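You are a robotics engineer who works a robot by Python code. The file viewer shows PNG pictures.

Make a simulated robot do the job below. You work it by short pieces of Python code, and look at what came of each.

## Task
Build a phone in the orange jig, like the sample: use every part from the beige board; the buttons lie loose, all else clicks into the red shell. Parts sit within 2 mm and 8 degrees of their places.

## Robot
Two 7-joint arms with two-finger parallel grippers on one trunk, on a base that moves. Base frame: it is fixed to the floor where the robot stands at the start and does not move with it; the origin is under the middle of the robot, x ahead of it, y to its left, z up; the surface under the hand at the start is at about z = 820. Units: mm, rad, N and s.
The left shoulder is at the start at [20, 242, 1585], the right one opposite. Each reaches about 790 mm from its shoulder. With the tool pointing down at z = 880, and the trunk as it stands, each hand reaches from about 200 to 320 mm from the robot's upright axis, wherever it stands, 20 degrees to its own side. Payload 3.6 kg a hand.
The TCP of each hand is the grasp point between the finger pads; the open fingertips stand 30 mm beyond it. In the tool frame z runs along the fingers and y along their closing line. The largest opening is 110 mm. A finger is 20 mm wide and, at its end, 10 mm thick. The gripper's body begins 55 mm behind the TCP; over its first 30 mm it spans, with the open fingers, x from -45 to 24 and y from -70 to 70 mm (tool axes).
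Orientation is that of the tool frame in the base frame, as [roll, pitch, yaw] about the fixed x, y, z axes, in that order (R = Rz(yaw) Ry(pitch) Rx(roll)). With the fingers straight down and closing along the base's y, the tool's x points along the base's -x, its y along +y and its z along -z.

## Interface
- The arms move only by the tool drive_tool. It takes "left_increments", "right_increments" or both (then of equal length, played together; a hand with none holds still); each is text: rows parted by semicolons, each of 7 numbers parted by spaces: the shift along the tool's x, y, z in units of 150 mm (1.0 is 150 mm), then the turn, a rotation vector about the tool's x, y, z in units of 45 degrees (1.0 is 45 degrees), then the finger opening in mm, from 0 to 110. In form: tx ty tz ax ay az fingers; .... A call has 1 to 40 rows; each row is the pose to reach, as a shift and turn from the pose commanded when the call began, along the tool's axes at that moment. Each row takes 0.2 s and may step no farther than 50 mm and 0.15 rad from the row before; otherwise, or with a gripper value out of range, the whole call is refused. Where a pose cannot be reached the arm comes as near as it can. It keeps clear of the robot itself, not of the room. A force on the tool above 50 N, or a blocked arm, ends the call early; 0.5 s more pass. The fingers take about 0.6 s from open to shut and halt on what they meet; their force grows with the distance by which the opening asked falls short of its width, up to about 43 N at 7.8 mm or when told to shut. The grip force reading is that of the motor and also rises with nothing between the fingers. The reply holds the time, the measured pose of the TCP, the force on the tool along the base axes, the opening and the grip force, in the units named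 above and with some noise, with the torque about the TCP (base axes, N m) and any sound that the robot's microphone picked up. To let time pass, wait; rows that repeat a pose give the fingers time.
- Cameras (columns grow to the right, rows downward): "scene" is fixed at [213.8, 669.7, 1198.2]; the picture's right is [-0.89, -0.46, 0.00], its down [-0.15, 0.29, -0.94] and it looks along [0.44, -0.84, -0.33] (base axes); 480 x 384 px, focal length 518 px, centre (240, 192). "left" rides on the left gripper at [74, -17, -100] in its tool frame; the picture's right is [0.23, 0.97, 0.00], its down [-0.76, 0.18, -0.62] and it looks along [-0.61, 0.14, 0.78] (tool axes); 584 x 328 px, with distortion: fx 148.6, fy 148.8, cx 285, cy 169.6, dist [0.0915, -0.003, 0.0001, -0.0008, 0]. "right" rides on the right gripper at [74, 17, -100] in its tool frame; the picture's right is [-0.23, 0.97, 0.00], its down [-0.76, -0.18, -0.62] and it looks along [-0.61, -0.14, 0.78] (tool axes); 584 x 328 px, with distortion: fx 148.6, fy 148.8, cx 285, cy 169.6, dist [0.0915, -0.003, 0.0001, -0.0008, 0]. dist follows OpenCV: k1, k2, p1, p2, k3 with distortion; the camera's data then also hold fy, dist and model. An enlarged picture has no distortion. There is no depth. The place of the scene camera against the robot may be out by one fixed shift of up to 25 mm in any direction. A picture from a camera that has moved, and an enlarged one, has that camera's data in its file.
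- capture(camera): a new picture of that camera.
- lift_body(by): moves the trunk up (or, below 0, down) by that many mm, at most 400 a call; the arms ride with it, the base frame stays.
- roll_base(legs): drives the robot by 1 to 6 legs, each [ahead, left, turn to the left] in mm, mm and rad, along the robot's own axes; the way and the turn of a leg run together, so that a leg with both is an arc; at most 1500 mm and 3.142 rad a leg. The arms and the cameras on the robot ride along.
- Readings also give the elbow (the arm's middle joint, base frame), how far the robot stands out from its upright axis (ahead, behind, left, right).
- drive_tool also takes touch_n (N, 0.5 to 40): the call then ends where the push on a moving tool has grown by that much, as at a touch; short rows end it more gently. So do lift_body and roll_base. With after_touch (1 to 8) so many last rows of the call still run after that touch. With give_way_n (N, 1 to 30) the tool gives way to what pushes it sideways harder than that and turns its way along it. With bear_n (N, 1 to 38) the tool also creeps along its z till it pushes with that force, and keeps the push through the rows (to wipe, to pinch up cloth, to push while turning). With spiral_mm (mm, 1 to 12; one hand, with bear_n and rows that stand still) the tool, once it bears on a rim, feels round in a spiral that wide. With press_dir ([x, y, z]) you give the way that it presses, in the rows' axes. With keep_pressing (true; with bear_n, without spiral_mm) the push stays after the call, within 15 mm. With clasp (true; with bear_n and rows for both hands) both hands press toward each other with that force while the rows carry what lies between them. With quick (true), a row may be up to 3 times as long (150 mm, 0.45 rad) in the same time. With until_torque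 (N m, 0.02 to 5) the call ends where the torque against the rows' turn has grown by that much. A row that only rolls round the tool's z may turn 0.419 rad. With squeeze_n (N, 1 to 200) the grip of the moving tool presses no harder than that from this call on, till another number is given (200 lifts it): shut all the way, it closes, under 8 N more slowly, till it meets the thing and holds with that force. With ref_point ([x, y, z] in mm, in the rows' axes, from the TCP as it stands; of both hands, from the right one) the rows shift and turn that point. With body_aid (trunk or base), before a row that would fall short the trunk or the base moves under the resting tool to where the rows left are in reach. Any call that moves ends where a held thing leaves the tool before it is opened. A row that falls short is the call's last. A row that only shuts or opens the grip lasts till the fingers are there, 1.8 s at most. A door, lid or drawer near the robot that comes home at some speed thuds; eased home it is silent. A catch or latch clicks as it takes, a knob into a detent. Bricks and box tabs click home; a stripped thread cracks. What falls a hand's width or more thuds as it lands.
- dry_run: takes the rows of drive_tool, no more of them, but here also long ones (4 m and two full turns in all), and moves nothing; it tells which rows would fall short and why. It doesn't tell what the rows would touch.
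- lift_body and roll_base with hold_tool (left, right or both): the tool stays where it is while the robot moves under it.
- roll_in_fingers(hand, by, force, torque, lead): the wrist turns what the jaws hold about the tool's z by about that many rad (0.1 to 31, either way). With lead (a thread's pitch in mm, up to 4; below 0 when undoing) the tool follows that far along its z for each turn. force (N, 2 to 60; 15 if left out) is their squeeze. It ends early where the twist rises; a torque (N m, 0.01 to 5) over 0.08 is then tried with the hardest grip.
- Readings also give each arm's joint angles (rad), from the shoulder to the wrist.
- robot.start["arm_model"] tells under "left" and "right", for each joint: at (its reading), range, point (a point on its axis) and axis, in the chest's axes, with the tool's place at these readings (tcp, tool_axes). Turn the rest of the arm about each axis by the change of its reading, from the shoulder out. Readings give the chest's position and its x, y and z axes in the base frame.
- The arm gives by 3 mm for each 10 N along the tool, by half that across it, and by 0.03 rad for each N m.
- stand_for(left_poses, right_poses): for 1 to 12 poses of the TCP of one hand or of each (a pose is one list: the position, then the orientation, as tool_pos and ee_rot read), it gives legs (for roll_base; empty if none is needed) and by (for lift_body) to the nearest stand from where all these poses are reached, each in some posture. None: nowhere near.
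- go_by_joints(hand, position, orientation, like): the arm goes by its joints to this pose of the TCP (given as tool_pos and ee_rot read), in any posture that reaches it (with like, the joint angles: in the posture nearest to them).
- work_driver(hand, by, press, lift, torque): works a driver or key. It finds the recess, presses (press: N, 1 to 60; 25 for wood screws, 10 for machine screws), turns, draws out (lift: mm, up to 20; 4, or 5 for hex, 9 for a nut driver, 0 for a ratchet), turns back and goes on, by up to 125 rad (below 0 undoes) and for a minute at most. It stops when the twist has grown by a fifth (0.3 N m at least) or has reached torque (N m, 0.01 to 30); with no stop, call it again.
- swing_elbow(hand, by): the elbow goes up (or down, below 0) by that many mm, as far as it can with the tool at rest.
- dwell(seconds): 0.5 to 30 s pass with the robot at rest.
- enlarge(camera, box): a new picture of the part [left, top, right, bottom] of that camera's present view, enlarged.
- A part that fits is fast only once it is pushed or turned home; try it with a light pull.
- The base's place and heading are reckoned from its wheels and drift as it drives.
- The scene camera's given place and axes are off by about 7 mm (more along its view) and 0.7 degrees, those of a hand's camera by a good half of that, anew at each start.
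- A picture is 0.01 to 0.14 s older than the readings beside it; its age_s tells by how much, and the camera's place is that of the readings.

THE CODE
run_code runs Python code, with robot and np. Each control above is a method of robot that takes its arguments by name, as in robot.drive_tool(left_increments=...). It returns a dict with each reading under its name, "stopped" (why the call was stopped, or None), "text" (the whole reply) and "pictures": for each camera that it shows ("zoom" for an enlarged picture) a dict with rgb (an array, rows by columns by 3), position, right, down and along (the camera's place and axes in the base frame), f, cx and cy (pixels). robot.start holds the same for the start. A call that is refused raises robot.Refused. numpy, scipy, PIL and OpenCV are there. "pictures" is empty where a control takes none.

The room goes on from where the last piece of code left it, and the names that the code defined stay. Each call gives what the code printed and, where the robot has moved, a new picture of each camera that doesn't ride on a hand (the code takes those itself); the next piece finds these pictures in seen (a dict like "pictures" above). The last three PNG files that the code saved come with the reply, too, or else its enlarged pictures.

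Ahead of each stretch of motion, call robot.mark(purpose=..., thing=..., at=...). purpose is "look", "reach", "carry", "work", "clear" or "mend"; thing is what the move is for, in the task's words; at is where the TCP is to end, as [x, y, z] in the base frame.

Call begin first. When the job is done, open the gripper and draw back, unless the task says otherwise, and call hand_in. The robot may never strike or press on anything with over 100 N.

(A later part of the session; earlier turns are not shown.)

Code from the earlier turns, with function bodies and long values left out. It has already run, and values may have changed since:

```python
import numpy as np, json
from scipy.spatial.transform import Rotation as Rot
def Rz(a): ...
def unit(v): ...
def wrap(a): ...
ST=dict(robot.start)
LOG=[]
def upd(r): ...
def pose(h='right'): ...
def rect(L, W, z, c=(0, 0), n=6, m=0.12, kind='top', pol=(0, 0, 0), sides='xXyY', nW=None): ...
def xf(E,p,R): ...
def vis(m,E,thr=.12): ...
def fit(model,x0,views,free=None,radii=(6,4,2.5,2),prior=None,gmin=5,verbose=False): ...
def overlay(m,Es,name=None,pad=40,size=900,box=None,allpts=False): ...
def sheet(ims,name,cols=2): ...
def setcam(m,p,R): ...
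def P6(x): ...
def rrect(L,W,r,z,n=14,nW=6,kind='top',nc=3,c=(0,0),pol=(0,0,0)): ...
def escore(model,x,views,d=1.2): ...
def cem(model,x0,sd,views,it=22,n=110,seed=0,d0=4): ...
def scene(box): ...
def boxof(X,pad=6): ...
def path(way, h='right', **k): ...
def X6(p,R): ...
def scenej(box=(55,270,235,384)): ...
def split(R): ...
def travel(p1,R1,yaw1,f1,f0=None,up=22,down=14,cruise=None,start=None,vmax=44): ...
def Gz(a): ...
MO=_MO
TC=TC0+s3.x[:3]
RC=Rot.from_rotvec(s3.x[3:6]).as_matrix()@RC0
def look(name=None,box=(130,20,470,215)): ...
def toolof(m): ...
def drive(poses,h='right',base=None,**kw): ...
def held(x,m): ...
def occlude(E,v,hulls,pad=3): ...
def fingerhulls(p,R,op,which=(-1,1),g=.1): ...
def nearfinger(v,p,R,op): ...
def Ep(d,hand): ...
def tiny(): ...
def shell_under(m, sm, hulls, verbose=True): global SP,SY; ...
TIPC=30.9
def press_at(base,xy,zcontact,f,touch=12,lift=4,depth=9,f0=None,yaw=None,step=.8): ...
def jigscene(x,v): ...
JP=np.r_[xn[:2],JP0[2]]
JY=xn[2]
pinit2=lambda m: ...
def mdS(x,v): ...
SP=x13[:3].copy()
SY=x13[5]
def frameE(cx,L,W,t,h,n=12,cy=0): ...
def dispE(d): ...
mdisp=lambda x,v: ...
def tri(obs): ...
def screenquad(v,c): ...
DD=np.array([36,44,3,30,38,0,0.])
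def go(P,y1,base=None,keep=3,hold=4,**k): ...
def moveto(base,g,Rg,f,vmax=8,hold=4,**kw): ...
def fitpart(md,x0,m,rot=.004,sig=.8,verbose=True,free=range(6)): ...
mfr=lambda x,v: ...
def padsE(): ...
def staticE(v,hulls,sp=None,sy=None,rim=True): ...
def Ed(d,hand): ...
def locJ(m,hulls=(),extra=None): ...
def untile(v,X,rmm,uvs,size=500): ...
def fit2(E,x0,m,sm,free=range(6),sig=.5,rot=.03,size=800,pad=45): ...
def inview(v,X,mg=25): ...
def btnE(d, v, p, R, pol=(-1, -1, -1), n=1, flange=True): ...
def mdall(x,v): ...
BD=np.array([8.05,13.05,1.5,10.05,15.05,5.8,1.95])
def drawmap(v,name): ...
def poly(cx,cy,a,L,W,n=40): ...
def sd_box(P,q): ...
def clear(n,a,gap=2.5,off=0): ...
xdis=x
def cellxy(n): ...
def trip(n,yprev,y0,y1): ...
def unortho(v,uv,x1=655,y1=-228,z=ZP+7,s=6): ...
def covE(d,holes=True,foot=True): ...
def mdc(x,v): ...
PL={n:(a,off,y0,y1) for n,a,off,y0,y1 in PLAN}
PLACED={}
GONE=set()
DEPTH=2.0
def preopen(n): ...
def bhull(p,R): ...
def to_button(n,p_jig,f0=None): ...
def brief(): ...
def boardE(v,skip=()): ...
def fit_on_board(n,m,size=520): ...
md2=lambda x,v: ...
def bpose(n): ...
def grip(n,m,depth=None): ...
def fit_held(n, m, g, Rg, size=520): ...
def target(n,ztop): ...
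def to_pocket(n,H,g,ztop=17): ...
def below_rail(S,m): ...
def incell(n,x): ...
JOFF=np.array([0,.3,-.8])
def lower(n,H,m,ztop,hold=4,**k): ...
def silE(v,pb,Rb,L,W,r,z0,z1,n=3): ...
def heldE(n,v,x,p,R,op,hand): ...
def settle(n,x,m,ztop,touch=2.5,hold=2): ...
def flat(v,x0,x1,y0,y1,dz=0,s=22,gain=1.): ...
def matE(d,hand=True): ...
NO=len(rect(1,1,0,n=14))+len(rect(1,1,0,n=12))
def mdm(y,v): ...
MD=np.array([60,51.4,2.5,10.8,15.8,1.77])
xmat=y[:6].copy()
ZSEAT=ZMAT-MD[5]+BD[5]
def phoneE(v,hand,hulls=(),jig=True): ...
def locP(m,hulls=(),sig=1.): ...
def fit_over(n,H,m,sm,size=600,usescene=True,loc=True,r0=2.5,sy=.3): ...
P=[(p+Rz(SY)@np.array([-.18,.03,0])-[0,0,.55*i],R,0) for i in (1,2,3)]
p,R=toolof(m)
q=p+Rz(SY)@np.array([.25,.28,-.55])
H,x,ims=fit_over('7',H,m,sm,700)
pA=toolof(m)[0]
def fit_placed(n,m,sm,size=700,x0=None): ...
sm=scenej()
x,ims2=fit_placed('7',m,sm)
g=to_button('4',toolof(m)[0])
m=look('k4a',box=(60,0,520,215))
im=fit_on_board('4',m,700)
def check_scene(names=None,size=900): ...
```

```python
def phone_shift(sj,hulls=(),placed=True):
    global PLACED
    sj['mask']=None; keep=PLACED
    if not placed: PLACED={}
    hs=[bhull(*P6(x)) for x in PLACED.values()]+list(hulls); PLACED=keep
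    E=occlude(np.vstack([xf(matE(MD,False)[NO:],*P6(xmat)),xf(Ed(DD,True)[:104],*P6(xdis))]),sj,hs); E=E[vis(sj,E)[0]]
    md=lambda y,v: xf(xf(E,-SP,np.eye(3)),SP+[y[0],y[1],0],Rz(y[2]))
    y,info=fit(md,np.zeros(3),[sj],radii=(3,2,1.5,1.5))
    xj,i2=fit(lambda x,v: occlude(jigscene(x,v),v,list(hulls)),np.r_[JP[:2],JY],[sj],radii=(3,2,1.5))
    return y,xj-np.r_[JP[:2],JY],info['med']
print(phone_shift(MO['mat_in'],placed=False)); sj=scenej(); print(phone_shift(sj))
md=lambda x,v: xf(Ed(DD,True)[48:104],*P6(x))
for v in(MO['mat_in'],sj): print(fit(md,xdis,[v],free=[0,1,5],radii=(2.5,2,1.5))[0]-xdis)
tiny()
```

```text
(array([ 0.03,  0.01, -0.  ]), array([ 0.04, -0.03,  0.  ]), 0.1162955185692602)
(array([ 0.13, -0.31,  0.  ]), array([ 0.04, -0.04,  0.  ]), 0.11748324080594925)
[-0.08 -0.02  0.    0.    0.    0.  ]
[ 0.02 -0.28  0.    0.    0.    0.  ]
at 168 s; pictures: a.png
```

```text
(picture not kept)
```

```python
def apply_phone(y,placed=True):
    global SP,SY,xmat,xdis
    Rr=Rz(y[2]); c=SP.copy(); mv=lambda x: X6(c+Rr@(x[:3]-c)+[y[0],y[1],0],Rr@P6(x)[1])
    xmat=mv(xmat); xdis=mv(xdis)
    if placed:
        for k in PLACED: PLACED[k]=mv(PLACED[k])
    SP=c+[y[0],y[1],0]; SY=SY+y[2]
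y,_,_=phone_shift(sj); apply_phone(y-[.03,.01,0],placed=False); PLACED['7'][:2]+=[-.05,-.1]; print(incell('7',PLACED['7']))
def grip(n,m,depth=None,short=1.7):
    a,off,_,_=PL[n]; pb,Rb=bpose(n); Rg=Rb@Gz(np.radians(a)); g=pb+Rg[:,0]*off+[0,0,TIPC-(DEPTH if depth is None else depth)]
    robot.mark(purpose="reach",thing="button "+n,at=g.round(1).tolist())
    base=toolof(m); f=preopen(n); fc=f-5-short
    P=path([(g,Rg,f)],start=base,vmax=5,wmax=.04,ramp=1.5); P=P+[P[-1]]*3+[(g,Rg,fc)]*2
    drive(P,base=base,squeeze_n=200); brief(); return g,Rg
def fit_held(n,m,g,Rg,size=520):
    setcam(m,g+Rg@TC,Rg@RC); p,R=g,Rg; x0=X6(*bpose(n)); op=m['op']; m['mask']=None
    md=lambda x,v: heldE(n,v,x,p,R,op,True); best=None
    for dz in(0,.7,1.4,2.):
        x1=x0+[0,0,dz,0,0,0]
        x,info=fit(md,x1,[m],radii=(2.5,2,1.5),gmin=3,prior=lambda x:np.r_[wrap(x[3:6]-x0[3:6])/.01,(x[:2]-x0[:2])/.4,((R.T@(x[:3]-p))[1]+.2)/.3])
        s=escore(md,x,[m])
        if best is None or s>best[0]: best=(s,x,info)
    s,x,info=best; h=held(x,m); print('held',h[0],'rose %.2f'%(x[2]-x0[2]),np.degrees(Rot.from_matrix(h[1]@Gz(np.radians(PL[n][0]))).as_rotvec()),info['n'],'%.2f %.2f'%(info['med'],info['inl']))
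    return h,np.clip(overlay(m,md(x,m),size=size,pad=30)*1.6,0,255).astype(np.uint8)
g,Rg=grip('4',m)
m=look('k4b',box=(230,90,390,215)); H,im=fit_held('4',m,g,Rg,800)
sm=scene(boxof(np.array([g-[15,15,36],g+[15,15,-10]])))
sheet([im,overlay(sm,btnE(BD,sm,*bpose('4')),size=800,pad=30)],'a.png')
```

```text
(array([-0.07,  0.22,  6.98]), array([ 0.  ,  0.  , -0.42]))
t 169.8 pos [769.9, -367.6, 861.5] F [0.5, 0.4, 0.4] open 12.4 gf 6.7 q7 [2.272, -0.737, -2.541]  
held [-2.79 -0.2  27.29] rose 1.61 [ 0.06  0.1  -0.08] [59] 0.12 1.00
at 170 s; pictures: scene, a.png
```

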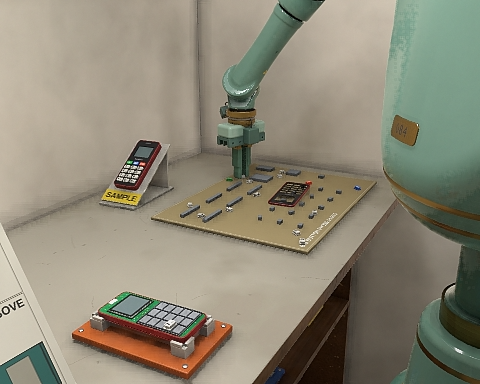

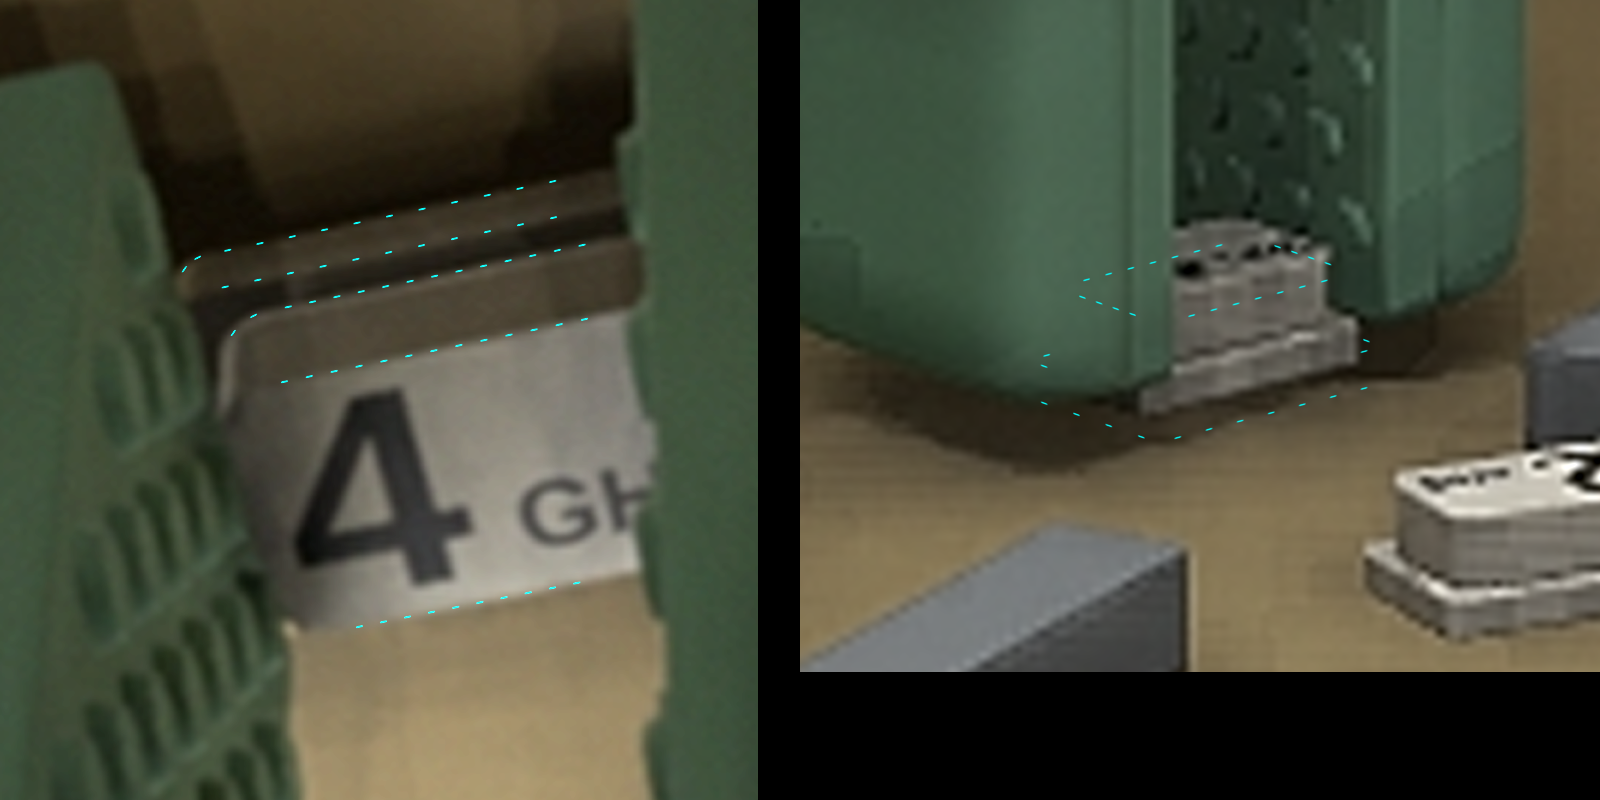

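```python
def track(m,sm,n=None,H=None):
    p,R=toolof(m); hl=fingerhulls(p,R,m['op'],g=-1.)+[np.array([[a,b,c] for a in(-14,14) for b in(-m['op']/2-13,m['op']/2+13) for c in(-60,15)])@R.T+p]
    if H is not None: hl.append(bhull(p+R@H[0],R@H[1]))
    y,j,med=phone_shift(sm,hl); y=y-[.02,0,0]
    if np.hypot(*y[:2])>.1 or abs(y[2])>.002: apply_phone(y); print('PHONE MOVED',y[:2],np.degrees(y[2]).round(2))
    if np.hypot(*j[:2])>.2: print('JIG MOVED',j)
def over(n,H,tag,size=800,**k):
    m=look('k'+n+tag); sm=scenej(); track(m,sm,n,H); H,x,ims=fit_over(n,H,m,sm,size,**k); return m,sm,H,x,ims
pt=to_pocket('4',H,g)
m,sm,H,x,ims=over('4',H,'c'); print(toolof(m)[0]-pt)
sheet(ims+[flat(m,-22,18,-12,28,s=20,gain=1.8)],'a.png')
```

```text
t 174.7 pos [543.8, 264.5, 896.5] F [-0.3, -0.4, -0.3] open 11.5 gf 42.4 q7 [1.524, -1.482, -0.895]  
4 cam [-0.09 -1.3   0.82] ([0.02 0.02 0.08]) [147] 0.33 
  in cell [-0.92 -0.74 17.26] [0.32 0.21 0.08] [59, 50] 0.17 0.98 sd [0.02 0.07 0.02] | in tool [-2.95 -0.24 27.4 ] tips z 13.76
[-0.71 -0.85  0.37]
at 175 s; pictures: scene, a.png
```

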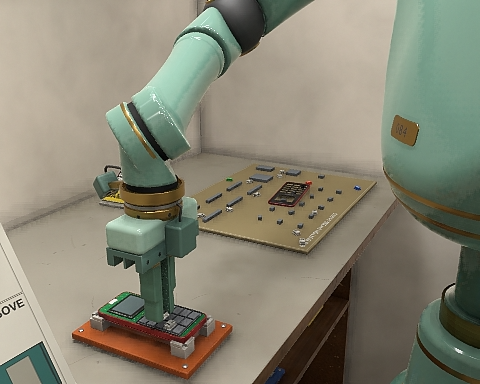

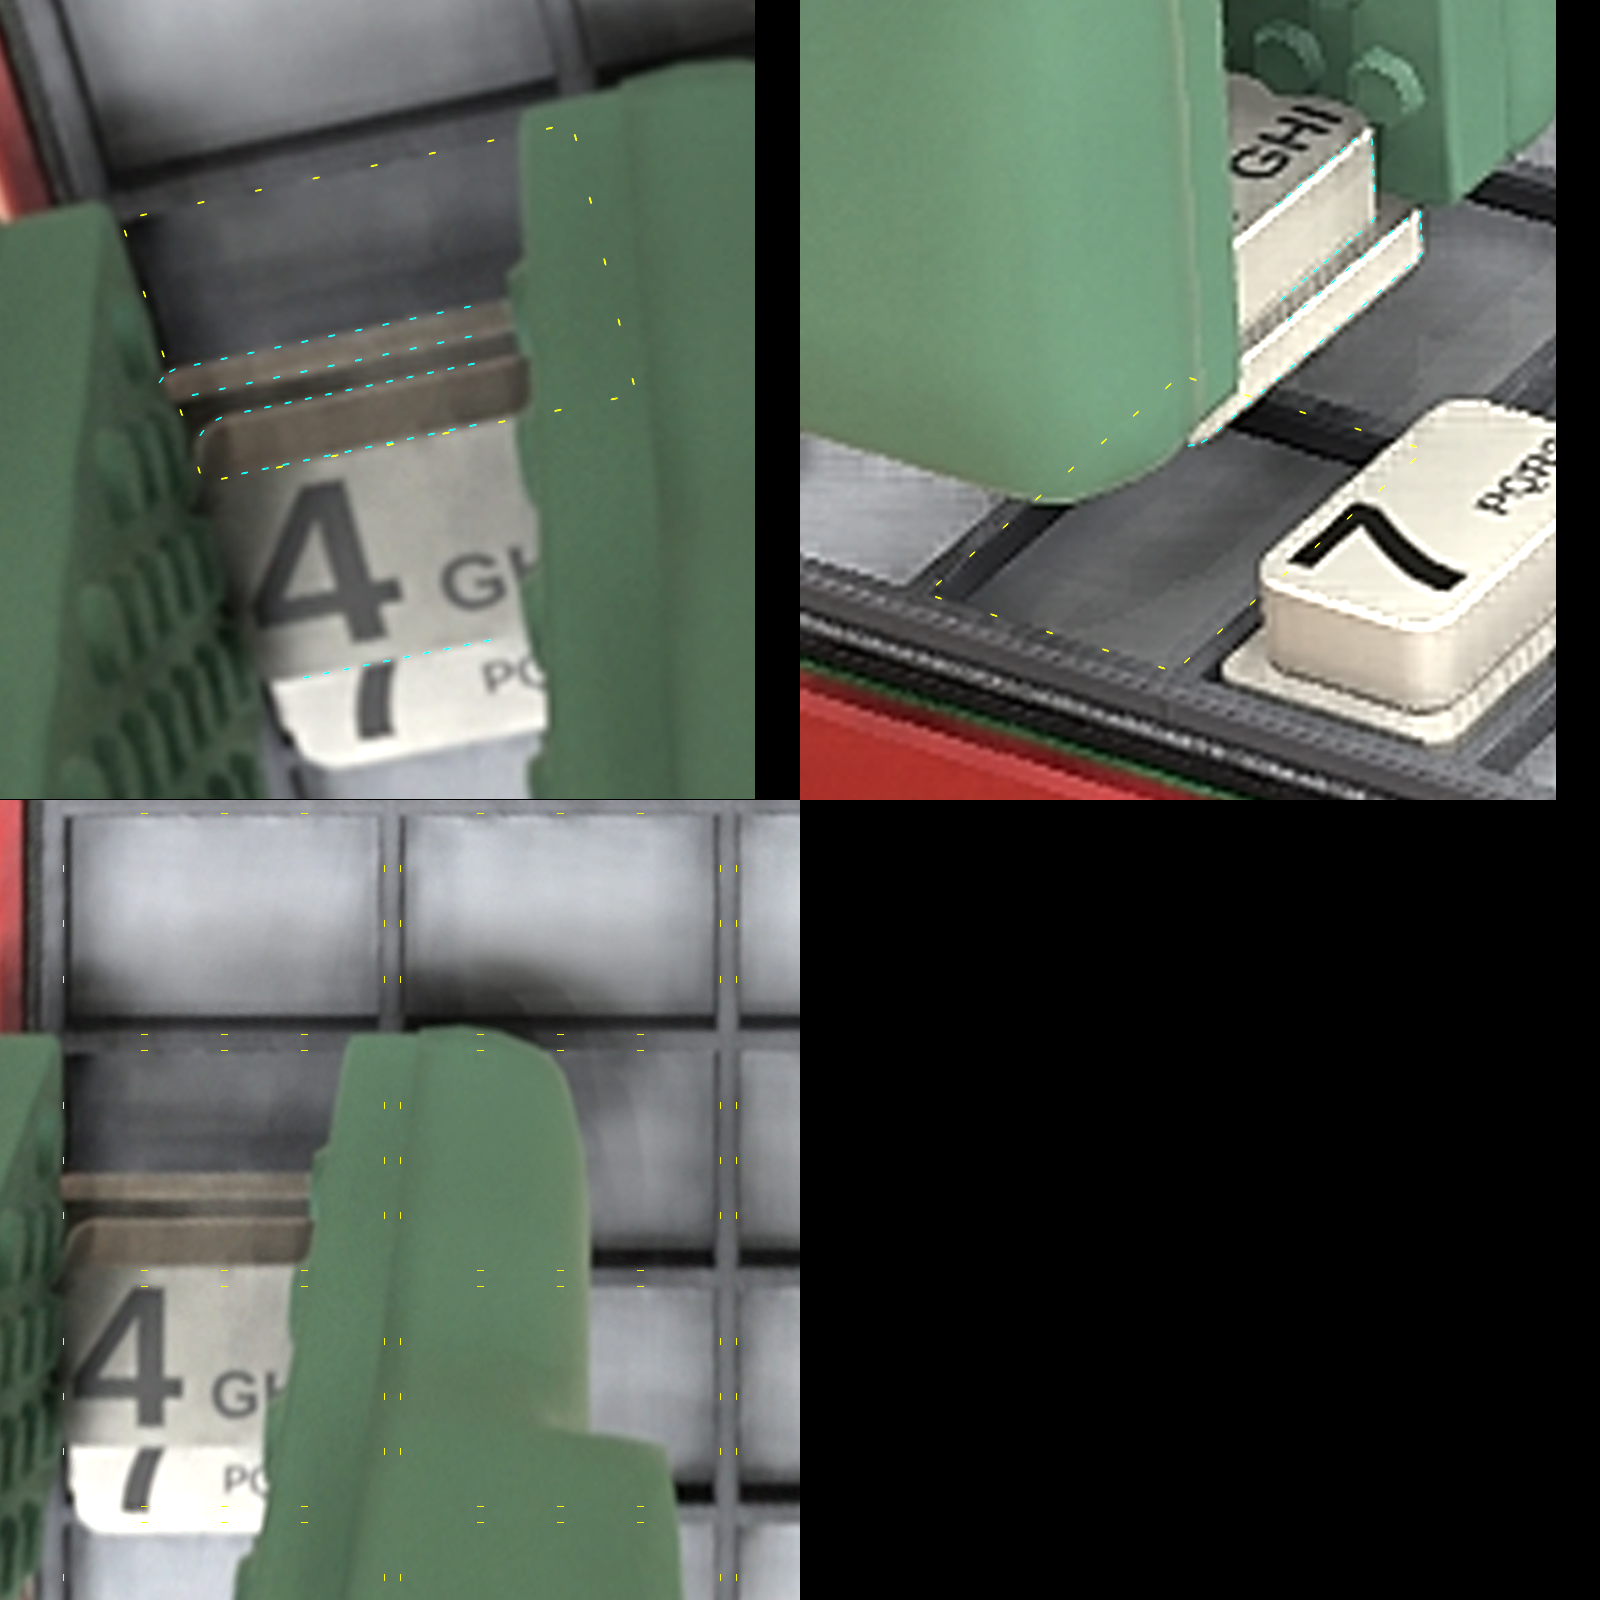

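```python
def to_pocket(n,H,g,ztop=17):
    a,off,_,y1=PL[n]; pb,Rb=target(n,ztop); Rt=Rb@Gz(np.radians(a)); pt=pb-Rt@H[0]; base=(g+JOFF,pose()[1])
    robot.mark(purpose="carry",thing="button "+n,at=(pt-[0,0,ztop-8]).round(1).tolist())
    P,yy=travel(pt,Rt,np.radians(y1),ST['right_cmd_open'],start=base); go(P,yy,base=base,hold=5); brief(); GONE.add(n); return pt
lower('4',H,m,9.4,hold=5)
m,sm,H,x,ims=over('4',H,'d')
sheet(ims,'a.png')
```

```text
t 176.6 pos [545.2, 264.6, 889.4] F [0.7, 0.3, -0.9] open 11.5 gf 41.8 q7 [1.511, -1.464, -0.922]  
4 cam [ 0.34 -0.6  -0.  ] ([0.01 0.02 0.08]) [149] 0.33 
  in cell [0.5  0.34 9.75] [0.57 0.26 0.09] [57, 48] 0.21 0.99 sd [0.02 0.07 0.02] | in tool [-2.95 -0.24 27.4 ] tips z 6.24
at 177 s; pictures: scene, a.png
```

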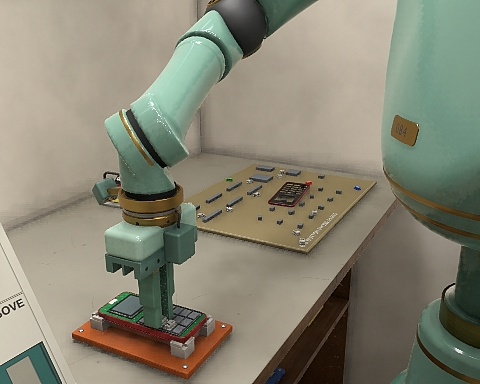

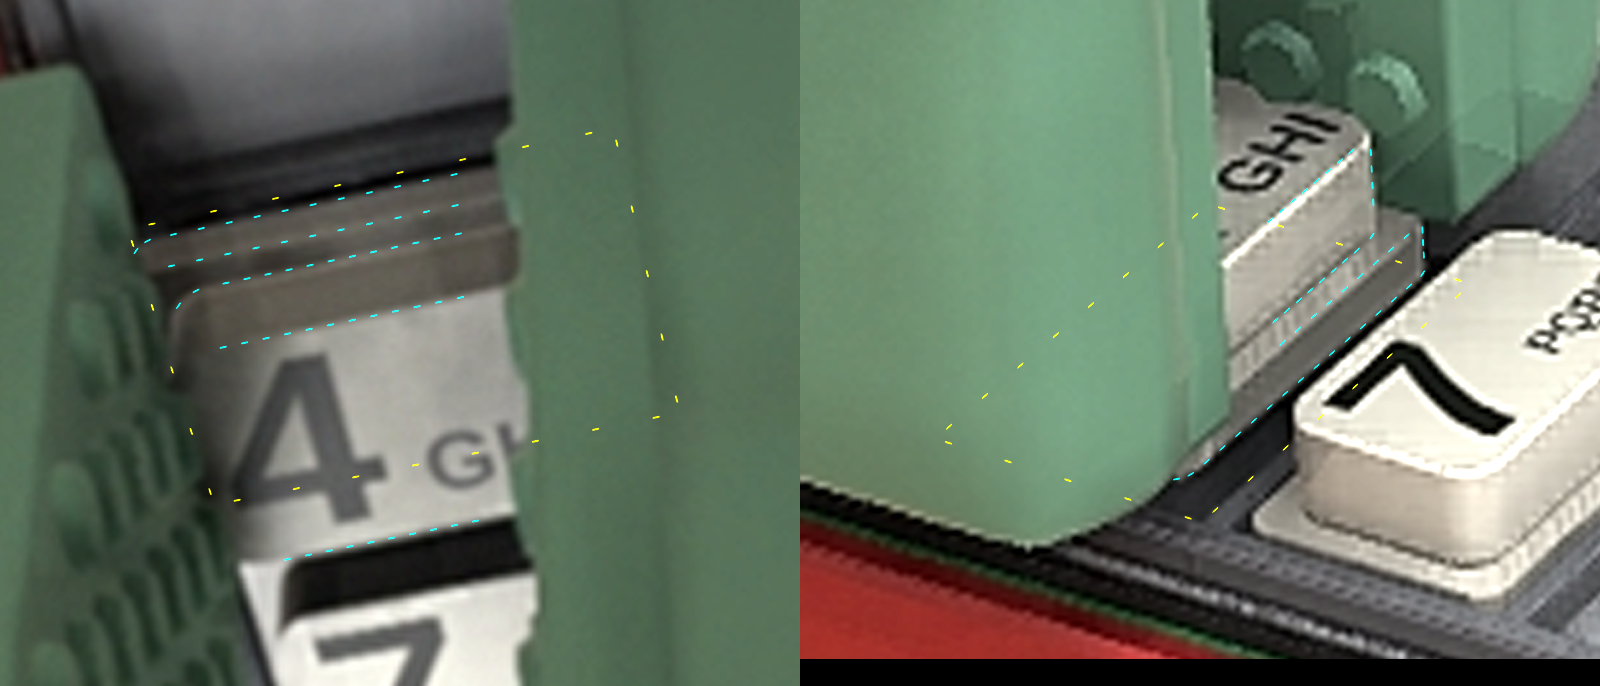

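```python
for i in range(3):
    upd(robot.dwell(seconds=.5)); brief()
    m,sm,H,x,ims=over('4',H,'e')
tiny()
```

```text
t 177.1 pos [545.2, 264.6, 889.4] F [0.2, -0.3, 0.0] open 11.5 gf 42.2 q7 [1.511, -1.464, -0.922]  
4 cam [ 0.43 -0.73 -0.05] ([0.02 0.02 0.08]) [149] 0.32 
  in cell [0.51 0.34 9.75] [0.49 0.32 0.08] [57, 48] 0.19 0.99 sd [0.02 0.07 0.02] | in tool [-2.96 -0.25 27.41] tips z 6.25
t 177.6 pos [545.2, 264.7, 889.4] F [0.9, -0.5, -0.3] open 11.5 gf 41.8 q7 [1.511, -1.464, -0.922]  
4 cam [ 0.37 -0.71 -0.01] ([0.02 0.02 0.08]) [148] 0.32 
  in cell [0.5  0.35 9.76] [0.59 0.28 0.08] [58, 49] 0.23 1.00 sd [0.02 0.06 0.02] | in tool [-2.96 -0.24 27.41] tips z 6.25
t 178.1 pos [545.2, 264.6, 889.4] F [0.1, 0.1, 0.2] open 11.5 gf 42.2 q7 [1.511, -1.464, -0.922]  
4 cam [ 0.29 -0.58  0.04] ([0.02 0.02 0.09]) [149] 0.35 
  in cell [0.49 0.36 9.76] [0.55 0.27 0.07] [56, 49] 0.21 0.99 sd [0.02 0.07 0.03] | in tool [-2.96 -0.24 27.4 ] tips z 6.25
at 178 s; pictures: scene, a.png
```

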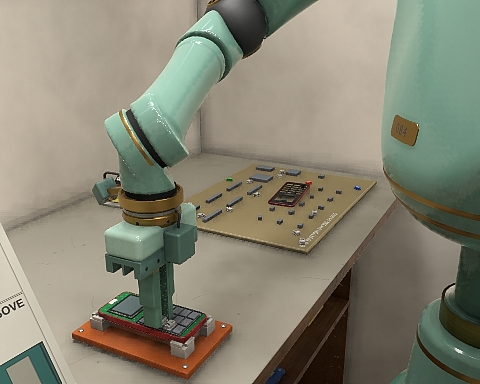

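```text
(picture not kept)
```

```python
for k in ['k7c','k7d','k7e','k7f','k7g','k7h','k7i','k7j','k7k','k4c','k4d','k4e']:
    v=MO[k]; p,R=toolof(v); t,yw=split(R); pr,Rr=v['read']; t2,y2=split(Rr)
    print(k,p+R[:,2]*27,'tilt mrad',(t*1e3).round(1)[:2],'yaw %.2f'%np.degrees(yw),'| read',pr+Rr[:,2]*27,(t2*1e3).round(1)[:2],'%.2f'%np.degrees(y2))
for l in LOG[-18:]: print(l['time_s'],np.round(np.degrees(l['right_joint angles']),2),l.get('trunk_height',''),[ (k,l[k]) for k in l if k.startswith('chest')][:1])
print(ST['text'])
tiny()
```

```text
k7c [528.82 266.63 867.03] tilt mrad [ 4.  -5.6] yaw -89.07 | read [530.05 266.34 867.9 ] [ 5.1 -5.5] -89.10
k7d [528.8  265.9  862.79] tilt mrad [0. 2.] yaw -89.08 | read [529.86 266.23 864.2 ] [1.  1.6] -89.15
k7e [529.23 266.35 860.93] tilt mrad [-0.2  2.2] yaw -89.10 | read [530.26 266.73 860.4 ] [1.  1.6] -89.15
k7f [528.54 266.23 862.09] tilt mrad [-0.5  2.2] yaw -89.10 | read [528.56 266.73 863.4 ] [1.  1.6] -89.15
k7g [528.65 266.33 861.17] tilt mrad [0.2 2.7] yaw -89.06 | read [527.56 266.63 862.3 ] [1.  1.6] -89.15
k7h [529.19 265.69 861.81] tilt mrad [0.2 2.7] yaw -89.06 | read [529.06 266.13 862.3 ] [1.  1.6] -89.15
k7i [528.58 265.41 860.73] tilt mrad [-0.8  5.4] yaw -89.00 | read [528.46 265.33 860.7 ] [1.  1.6] -89.15
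k7j [529.15 265.87 860.13] tilt mrad [-2.3  6.1] yaw -89.22 | read [528.86 265.83 859.9 ] [1.  1.6] -89.15
k7k [528.99 266.17 859.59] tilt mrad [-3.7  1.2] yaw -89.22 | read [528.86 266.03 859.8 ] [1.  1.6] -89.15
k4c [543.17 262.57 870.54] tilt mrad [2.2 1.4] yaw 1.21 | read [543.77 264.46 869.5 ] [-1.6  1. ] 1.20
k4d [544.57 263.68 863.02] tilt mrad [3.6 3.2] yaw 1.21 | read [545.17 264.56 862.4 ] [-1.6  1. ] 1.20
k4e [544.57 263.69 863.03] tilt mrad [3.6 2.8] yaw 1.21 | read [545.17 264.56 862.4 ] [-1.6  1. ] 1.20
146.5 [ 51.39  60.28 -88.01  77.18  92.48 -62.4   59.07]  [('chest position', [207.5, 40.7, 1357.7])]
148.9 [ 50.42  58.9  -87.72  74.71  92.88 -61.02  57.7 ]  [('chest position', [207.6, 40.7, 1357.7])]
152.8 [ 59.07   7.1  -94.71  72.31  85.03 -86.4   41.2 ]  [('chest position', [206.7, 41.1, 1357.9])]
154.1 [ 58.61   6.88 -94.6   71.22  85.08 -86.    40.11]  [('chest position', [206.6, 41.1, 1357.9])]
155.4 [ 58.5    6.7  -94.6   70.59  84.91 -85.71  39.71]  [('chest position', [206.6, 41.0, 1357.9])]
156.9 [ 58.5    6.82 -94.6   70.99  85.03 -85.89  40.11]  [('chest position', [206.7, 41.1, 1357.9])]
158.0 [ 58.38   6.7  -94.6   70.7   84.91 -85.77  39.88]  [('chest position', [206.6, 41.0, 1357.9])]
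159.5 [ 58.5    6.88 -94.6   70.87  85.03 -85.77  39.88]  [('chest position', [206.7, 41.1, 1357.9])]
160.9 [ 58.38   6.82 -94.6   70.82  84.8  -85.71  39.88]  [('chest position', [206.7, 41.1, 1357.9])]
162.0 [ 58.33   6.82 -94.6   70.59  84.68 -85.6   39.71]  [('chest position', [206.6, 41.1, 1357.9])]
162.8 [ 58.33   6.7  -94.6   70.47  84.68 -85.6   39.59]  [('chest position', [206.6, 41.0, 1357.9])]
167.7 [  41.88   77.81  -97.57   59.01  129.6   -43.6  -144.21]  [('chest position', [206.8, 40.7, 1357.6])]
169.8 [  40.62   76.38  -97.4    57.58  130.18  -42.23 -145.59]  [('chest position', [206.8, 40.7, 1357.6])]
174.7 [ 61.02   8.42 -96.03  71.79  87.32 -84.91 -51.28]  [('chest position', [206.7, 41.1, 1357.6])]
176.6 [ 60.22   7.68 -95.91  69.79  86.57 -83.88 -52.83]  [('chest position', [206.7, 41.1, 1357.6])]
177.1 [ 60.22   7.68 -95.91  69.79  86.57 -83.88 -52.83]  [('chest position', [206.7, 41.1, 1357.6])]
177.6 [ 60.22   7.68 -95.91  69.79  86.57 -83.88 -52.83]  [('chest position', [206.7, 41.1, 1357.6])]
178.1 [ 60.22   7.68 -95.91  69.79  86.57 -83.88 -52.83]  [('chest position', [206.7, 41.1, 1357.6])]
time_s: 178.1
left_tool_pos: [151.3, 383.7, 920.2]
left_ee_rot: [-3.14, 0.0, -2.517]
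left_force: [-0.9, -0.1, -0.4]
left_mean force: [-0.37, 0.06, -0.16]
left_moment: [0.02, -0.01, 0.0]
left_opening: 109.9
left_grasp_force: 0.1
left_joint angles: [-0.574, 0.859, -0.187, 2.339, 1.07, -1.751, 1.204]
left_elbow: [-133.4, 382.9, 1170.5]
right_tool_pos: [545.2, 264.6, 889.4]
right_ee_rot: [3.14, 0.001, 0.021]
right_force: [0.1, 0.1, 0.2]
right_mean force: [-0.07, 0.24, -0.2]
right_moment: [0.02, 0.01, 0.0]
right_opening: 11.5
right_grasp_force: 42.2
right_joint angles: [1.051, 0.134, -1.674, 1.218, 1.511, -1.464, -0.922]
right_elbow: [587.8, 0.2, 1188.9]
trunk travel left (down, up): [-471.0, 292.0]
robot x, y, heading: [193.5, 31.8, 0.622]
stands out: [494.0, 322.0, 553.0, 322.0]
chest position: [206.7, 41.1, 1357.6]
chest axes: [[0.812, 0.5824, -0.0385], [-0.5828, 0.8126, -0.0001], [0.0312, 0.0226, 0.9993]]
stops so far: 1
at 178 s; pictures: a.png
```

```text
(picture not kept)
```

```python
def trim(n,x,m,ztop=None,gain=.85,hold=3,**k):
    d,an=incell(n,x); p,R=toolof(m); q=p+Rz(xmat[5])@np.r_[-gain*d[:2],0 if ztop is None else ztop-d[2]]
    drive([(q,R,ST['right_cmd_open'])]*(1+hold),base=(p,R),**k); brief(); return q,R
trim('4',x,m,9.1,squeeze_n=7)
m,sm,H,x,ims=over('4',H,'f')
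sheet(ims,'a.png')
```

```text
t 179.1 pos [543.6, 265.2, 888.5] F [-0.4, -0.6, 0.5] open 12.2 gf 9.2 q7 [1.517, -1.471, -0.92]  
4 cam [ 0.4  -0.83 -0.12] ([0.02 0.02 0.07]) [147] 0.37 
  in cell [0.04 0.31 8.65] [ 0.46  0.87 -0.04] [60, 49] 0.21 0.98 sd [0.02 0.07 0.02] | in tool [-2.97 -0.25 27.4 ] tips z 5.15
at 179 s; pictures: scene, a.png
```

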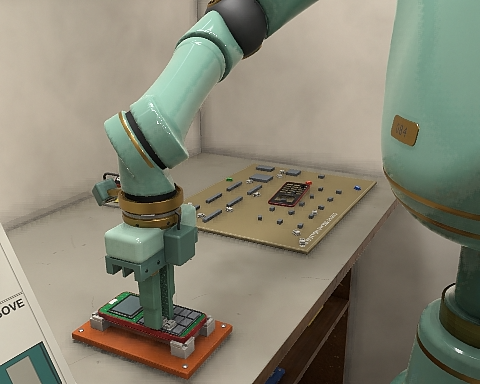

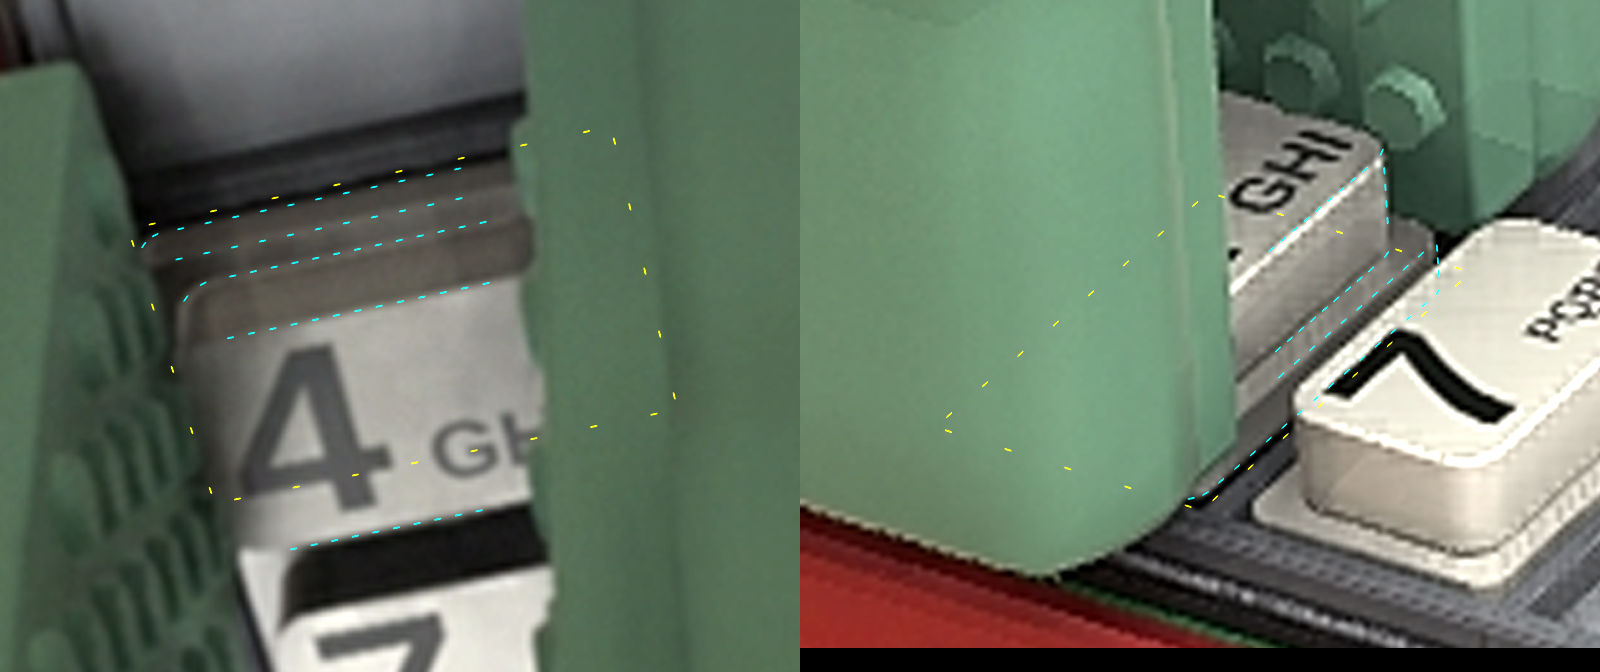

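```python
d,an=incell('4',x); p,R=toolof(m); dl=Rz(xmat[5])@np.r_[-.85*d[:2],0]
P=[(p+dl,R,0),(p+dl-[0,0,.6],R,0),(p+dl-[0,0,1.1],R,0)]
drive(P+[P[-1]]*3,base=(p,R),touch_n=2.5); brief()
m,sm,H,x,ims=over('4',H,'g')
sheet(ims,'a.png')
```

```text
t 180.3 pos [544.0, 265.4, 888.1] F [0.4, -0.6, 1.2] open 12.2 gf 9.5 q7 [1.517, -1.471, -0.923] stopped in row 3 (right hand): the force on the tool changed by as much as was asked; the commanded pose now lies on the row's line, as far along as the tool got ["stopped in row 3 (right hand): the force on the tool changed by as much as was asked; the commanded pose now lies on the row's line, as far along as the tool got"]
PHONE MOVED [0.   0.14] -0.07
4 cam [ 0.6  -1.24 -0.18] ([0.01 0.02 0.09]) [147] 0.35 
  in cell [0.4  0.32 8.3 ] [1.34 0.33 0.08] [50, 51] 0.24 0.99 sd [0.02 0.08 0.03] | in tool [-3.   -0.24 27.49] tips z 4.89
at 180 s; pictures: scene, a.png
```

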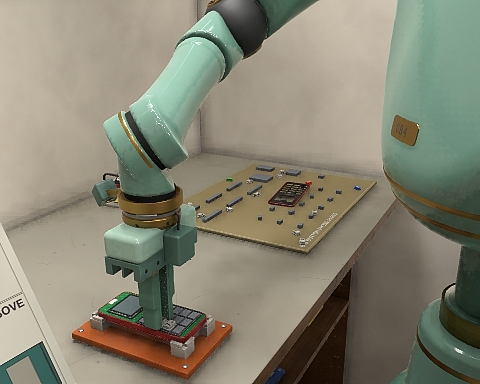

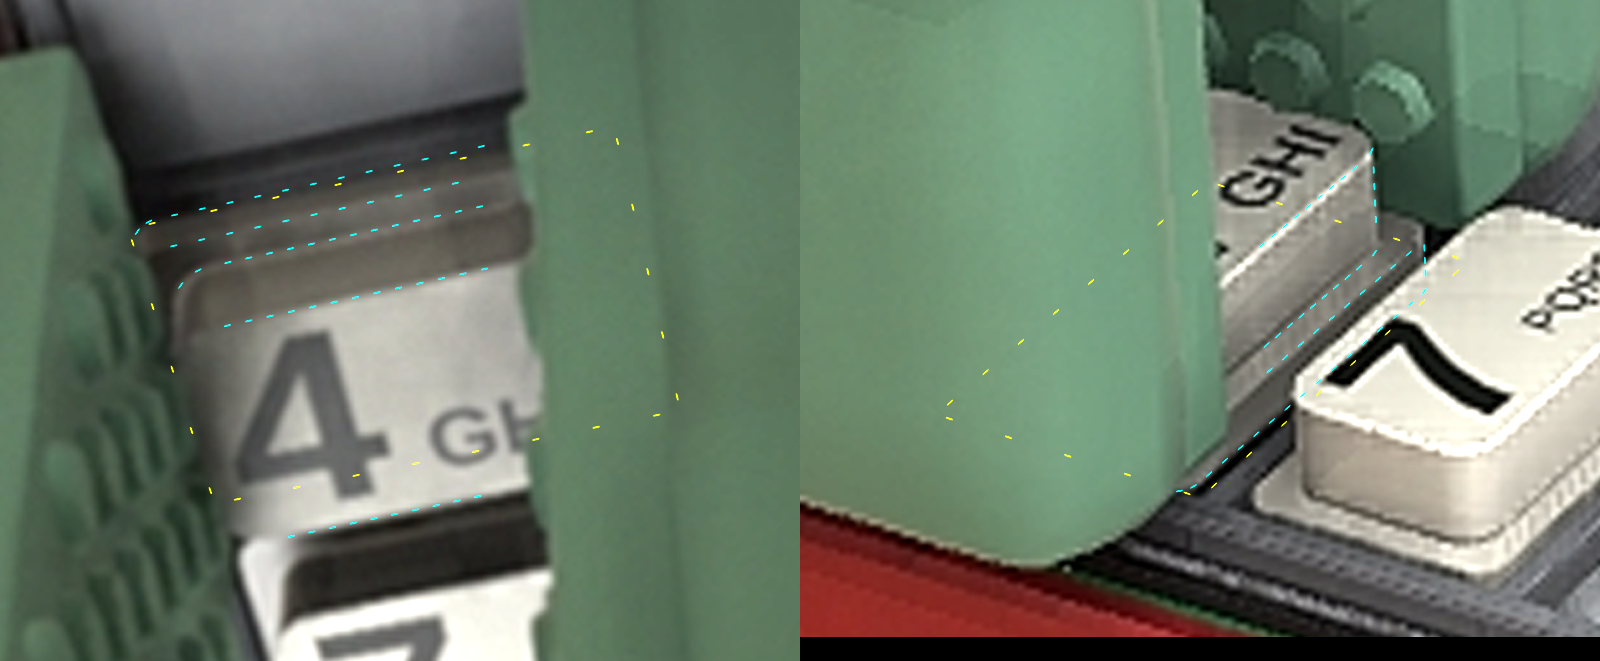

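```python
trim('4',x,m,8.5,gain=.8)
m,sm,H,x,ims=over('4',H,'h')
sheet(ims,'a.png')
```

```text
t 181.1 pos [543.2, 264.2, 889.0] F [0.4, 0.2, 0.5] open 12.2 gf 9.5 q7 [1.515, -1.473, -0.915]  
PHONE MOVED [-0.38 -0.36] -0.05
4 cam [ 0.01 -0.86 -0.05] ([0.01 0.02 0.1 ]) [143] 0.37 
  in cell [-0.29 -0.62  8.71] [0.22 0.23 0.15] [58, 45] 0.20 0.97 sd [0.02 0.08 0.03] | in tool [-2.94 -0.21 27.37] tips z 5.18
at 181 s; pictures: scene, a.png
```

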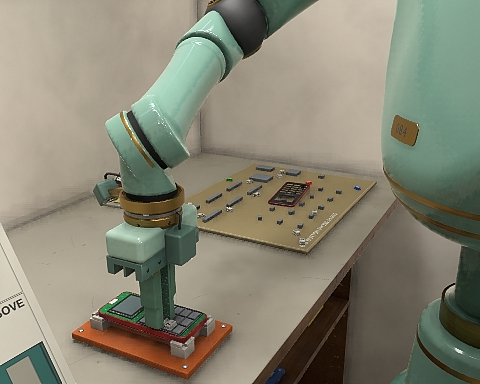

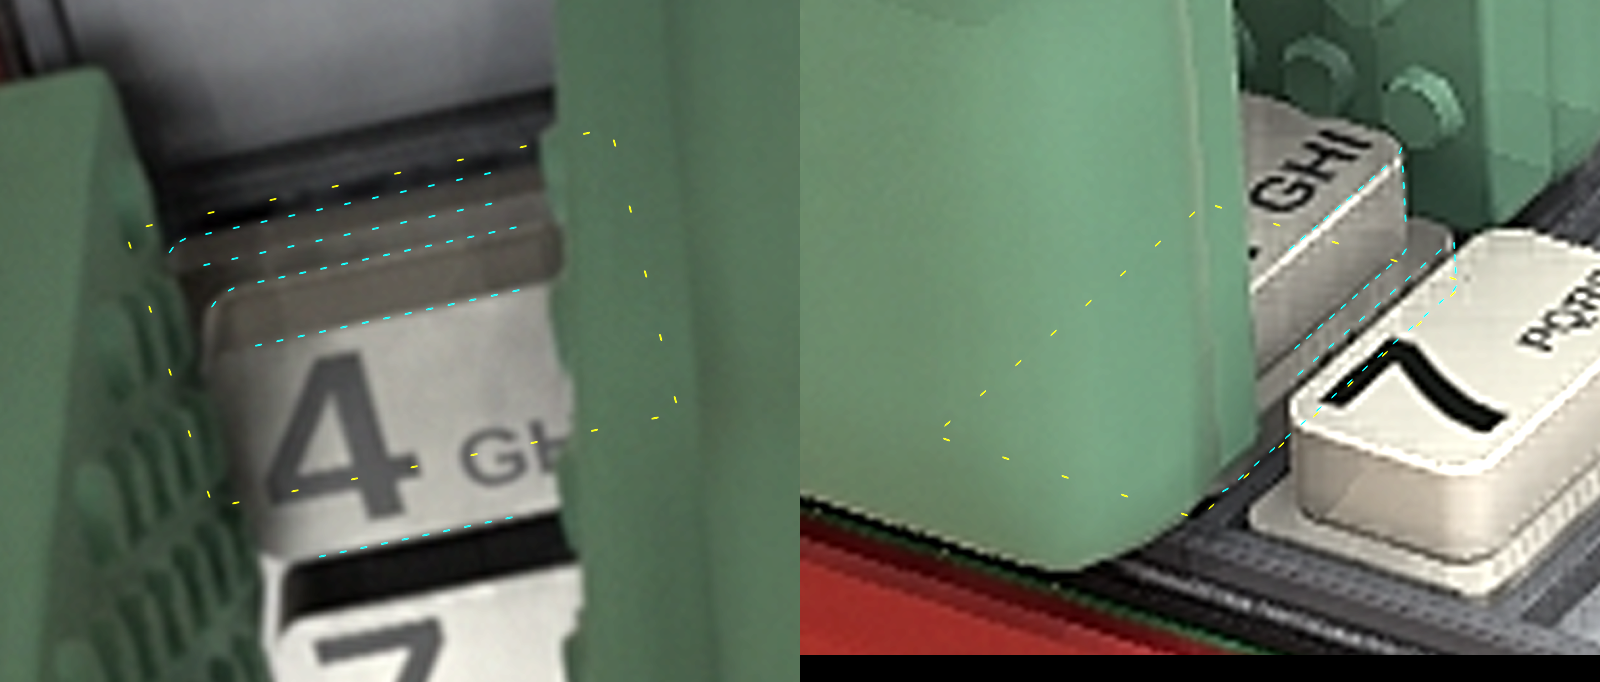

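```python
for l in LOG[-20:]: print(l['time_s'],l['chest position'],l['chest axes'][2],l['robot x, y, heading'],l['right_elbow'])
U=unit(np.array([np.cos(.72),np.sin(.72),0]))
class Aim:
    # keeps the button's measured places less the commanded shifts, to average the landing scatter
    def __init__(s): s.c=np.zeros(3); s.e=[]
    def see(s,x): s.e.append(x[:3]-s.c)
    def now(s):
        E=np.array(s.e); mean=E.mean(0); last=E[-1]; o=last+U*((mean-last)@U); o[2]=mean[2]; return o+s.c
    def shift(s,goal): d=goal-s.now(); s.c=s.c+d; return d
A=Aim(); A.see(x); A.e+=[x[:3]+U*v+[0,0,z] for v,z in((-.06,-.1),(.53,.2),(.7,-.2))]
def trim(n,A,m,ztop,hold=3,**k):
    p,R=toolof(m); d=A.shift(target(n,ztop)[0]); q=p+d
    drive([(q,R,ST['right_cmd_open'])]*(1+hold),base=(p,R),**k); print('trim',d); brief(); return q,R
trim('4',A,m,9.3)
m,sm,H,x,ims=over('4',H,'i'); A.see(x)
sheet(ims,'a.png')
```

```text
148.9 [207.6, 40.7, 1357.7] [0.0311, 0.0223, 0.9993] [193.5, 31.8, 0.622] [623.7, -266.5, 1234.8]
152.8 [206.7, 41.1, 1357.9] [0.0311, 0.0225, 0.9993] [193.5, 31.8, 0.622] [583.2, -1.8, 1180.2]
154.1 [206.6, 41.1, 1357.9] [0.0311, 0.0225, 0.9993] [193.5, 31.8, 0.622] [580.9, -1.3, 1180.7]
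155.4 [206.6, 41.0, 1357.9] [0.0311, 0.0224, 0.9993] [193.5, 31.8, 0.622] [575.2, -1.9, 1179.6]
156.9 [206.7, 41.1, 1357.9] [0.0311, 0.0225, 0.9993] [193.5, 31.8, 0.622] [579.2, -0.1, 1182.5]
158.0 [206.6, 41.0, 1357.9] [0.0311, 0.0224, 0.9993] [193.5, 31.8, 0.622] [578.8, 0.8, 1184.0]
159.5 [206.7, 41.1, 1357.9] [0.0311, 0.0225, 0.9993] [193.5, 31.8, 0.622] [578.3, 0.1, 1180.0]
160.9 [206.7, 41.1, 1357.9] [0.0311, 0.0225, 0.9993] [193.5, 31.8, 0.622] [578.8, -1.1, 1178.7]
162.0 [206.6, 41.1, 1357.9] [0.0311, 0.0225, 0.9993] [193.5, 31.8, 0.622] [578.8, -1.1, 1178.7]
162.8 [206.6, 41.0, 1357.9] [0.031, 0.0225, 0.9993] [193.5, 31.8, 0.622] [578.8, -1.1, 1178.7]
167.7 [206.8, 40.7, 1357.6] [0.0313, 0.0223, 0.9993] [193.5, 31.8, 0.622] [584.3, -354.5, 1283.9]
169.8 [206.8, 40.7, 1357.6] [0.0313, 0.0223, 0.9993] [193.5, 31.8, 0.622] [586.7, -352.4, 1273.6]
174.7 [206.7, 41.1, 1357.6] [0.0312, 0.0226, 0.9993] [193.5, 31.8, 0.622] [587.6, -0.1, 1189.3]
176.6 [206.7, 41.1, 1357.6] [0.0312, 0.0226, 0.9993] [193.5, 31.8, 0.622] [587.8, 0.2, 1188.9]
177.1 [206.7, 41.1, 1357.6] [0.0312, 0.0226, 0.9993] [193.5, 31.8, 0.622] [587.8, 0.2, 1188.9]
177.6 [206.7, 41.1, 1357.6] [0.0312, 0.0226, 0.9993] [193.5, 31.8, 0.622] [587.8, 0.2, 1188.9]
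178.1 [206.7, 41.1, 1357.6] [0.0312, 0.0226, 0.9993] [193.5, 31.8, 0.622] [587.8, 0.2, 1188.9]
179.1 [206.7, 41.2, 1357.6] [0.0312, 0.0226, 0.9993] [193.5, 31.8, 0.622] [584.1, 2.2, 1189.0]
180.3 [206.5, 41.0, 1357.6] [0.0311, 0.0225, 0.9993] [193.5, 31.8, 0.622] [584.1, 2.2, 1189.0]
181.1 [206.7, 41.2, 1357.6] [0.0312, 0.0226, 0.9993] [193.5, 31.8, 0.624] [583.9, 1.0, 1190.3]
trim [0.06 0.43 0.62]
t 182.0 pos [544.6, 263.6, 889.4] F [-0.1, 1.0, 0.1] open 12.2 gf 9.0 q7 [1.515, -1.475, -0.915]  
4 cam [-0.23 -0.6  -0.51] ([0.02 0.02 0.11]) [145] 0.34 
  in cell [-0.05 -0.42  9.42] [-0.4   0.    0.76] [61, 49] 0.22 0.92 sd [0.02 0.07 0.03] | in tool [-2.93 -0.2  27.37] tips z 5.88
at 182 s; pictures: scene, a.png
```

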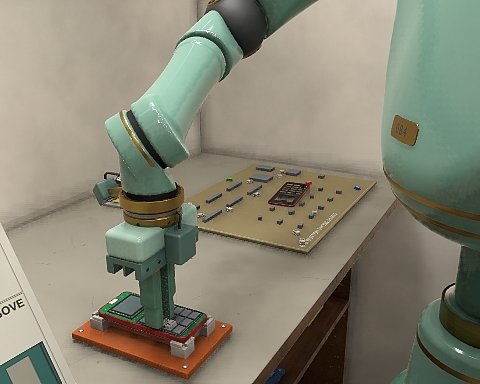

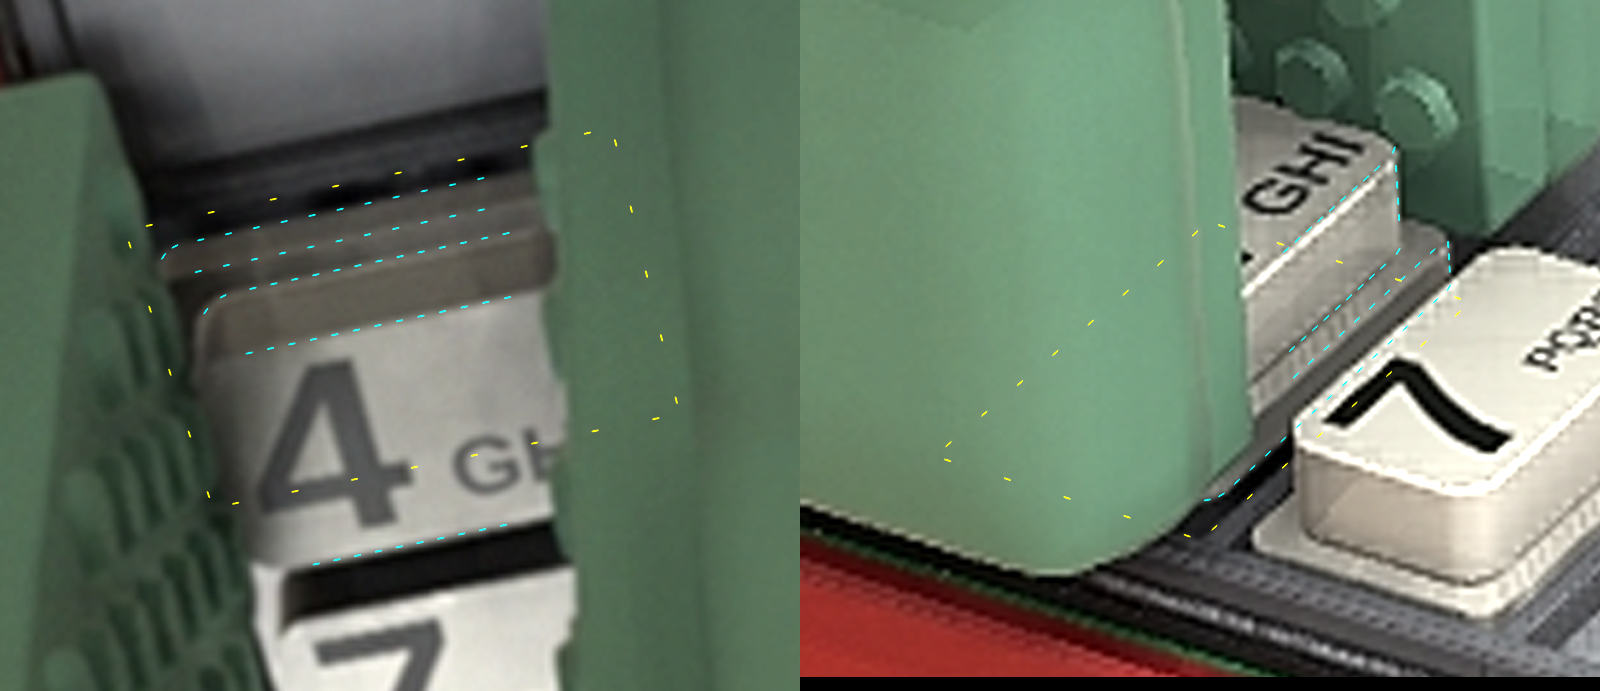

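```python
class Aim:
    def __init__(s): s.c=np.zeros(3); s.e=[]
    def see(s,x): s.e.append(x[:3]-s.c)
    def now(s):
        E=np.array(s.e); mean=E.mean(0); last=E[-1]; d=mean-last; al=U*(d@U); o=last+.7*al+.4*(d-al); return o+s.c
    def shift(s,goal): d=goal-s.now(); s.c=s.c+d; return d
A2=Aim(); A2.c=A.c; A2.e=A.e; A=A2
def release(n,m):
    p,R=toolof(m); drive([(p,R,preopen(n))]*2,base=(p,R),squeeze_n=200); brief()
    m=look('k'+n+'z'); sm=scenej(); track(m,sm); x,ims=fit_placed(n,m,sm); return m,sm,x,ims
trim('4',A,m,9.2)
m,sm,H,x,ims=over('4',H,'j'); A.see(x); d,an=incell('4',x)
if max(abs(d[:2]))<.26:
    m,sm,x,ims2=release('4',m); ims+=ims2
sheet(ims,'a.png')
```

```text
trim [-0.03  0.24 -0.18]
t 182.9 pos [544.7, 263.9, 889.1] F [0.8, -0.1, -0.4] open 12.2 gf 9.5 q7 [1.515, -1.473, -0.916]  
4 cam [-0.35 -0.49 -0.54] ([0.02 0.02 0.11]) [144] 0.38 
  in cell [-0.05 -0.04  8.9 ] [1.25 0.17 0.09] [62, 51] 0.22 0.98 sd [0.02 0.07 0.02] | in tool [-3.   -0.29 27.48] tips z 5.48
t 183.7 pos [544.9, 264.5, 888.2] F [0.0, -0.5, 0.0] open 18.2 gf 0.0 q7 [1.515, -1.473, -0.918]  
4 placed: in cell [ 0.03 -0.07  6.8 ] [-0.36  0.14  0.28] [58, 32] 0.27 0.95 sd [0.02 0.04 0.03]
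at 184 s; pictures: scene, a.png
```

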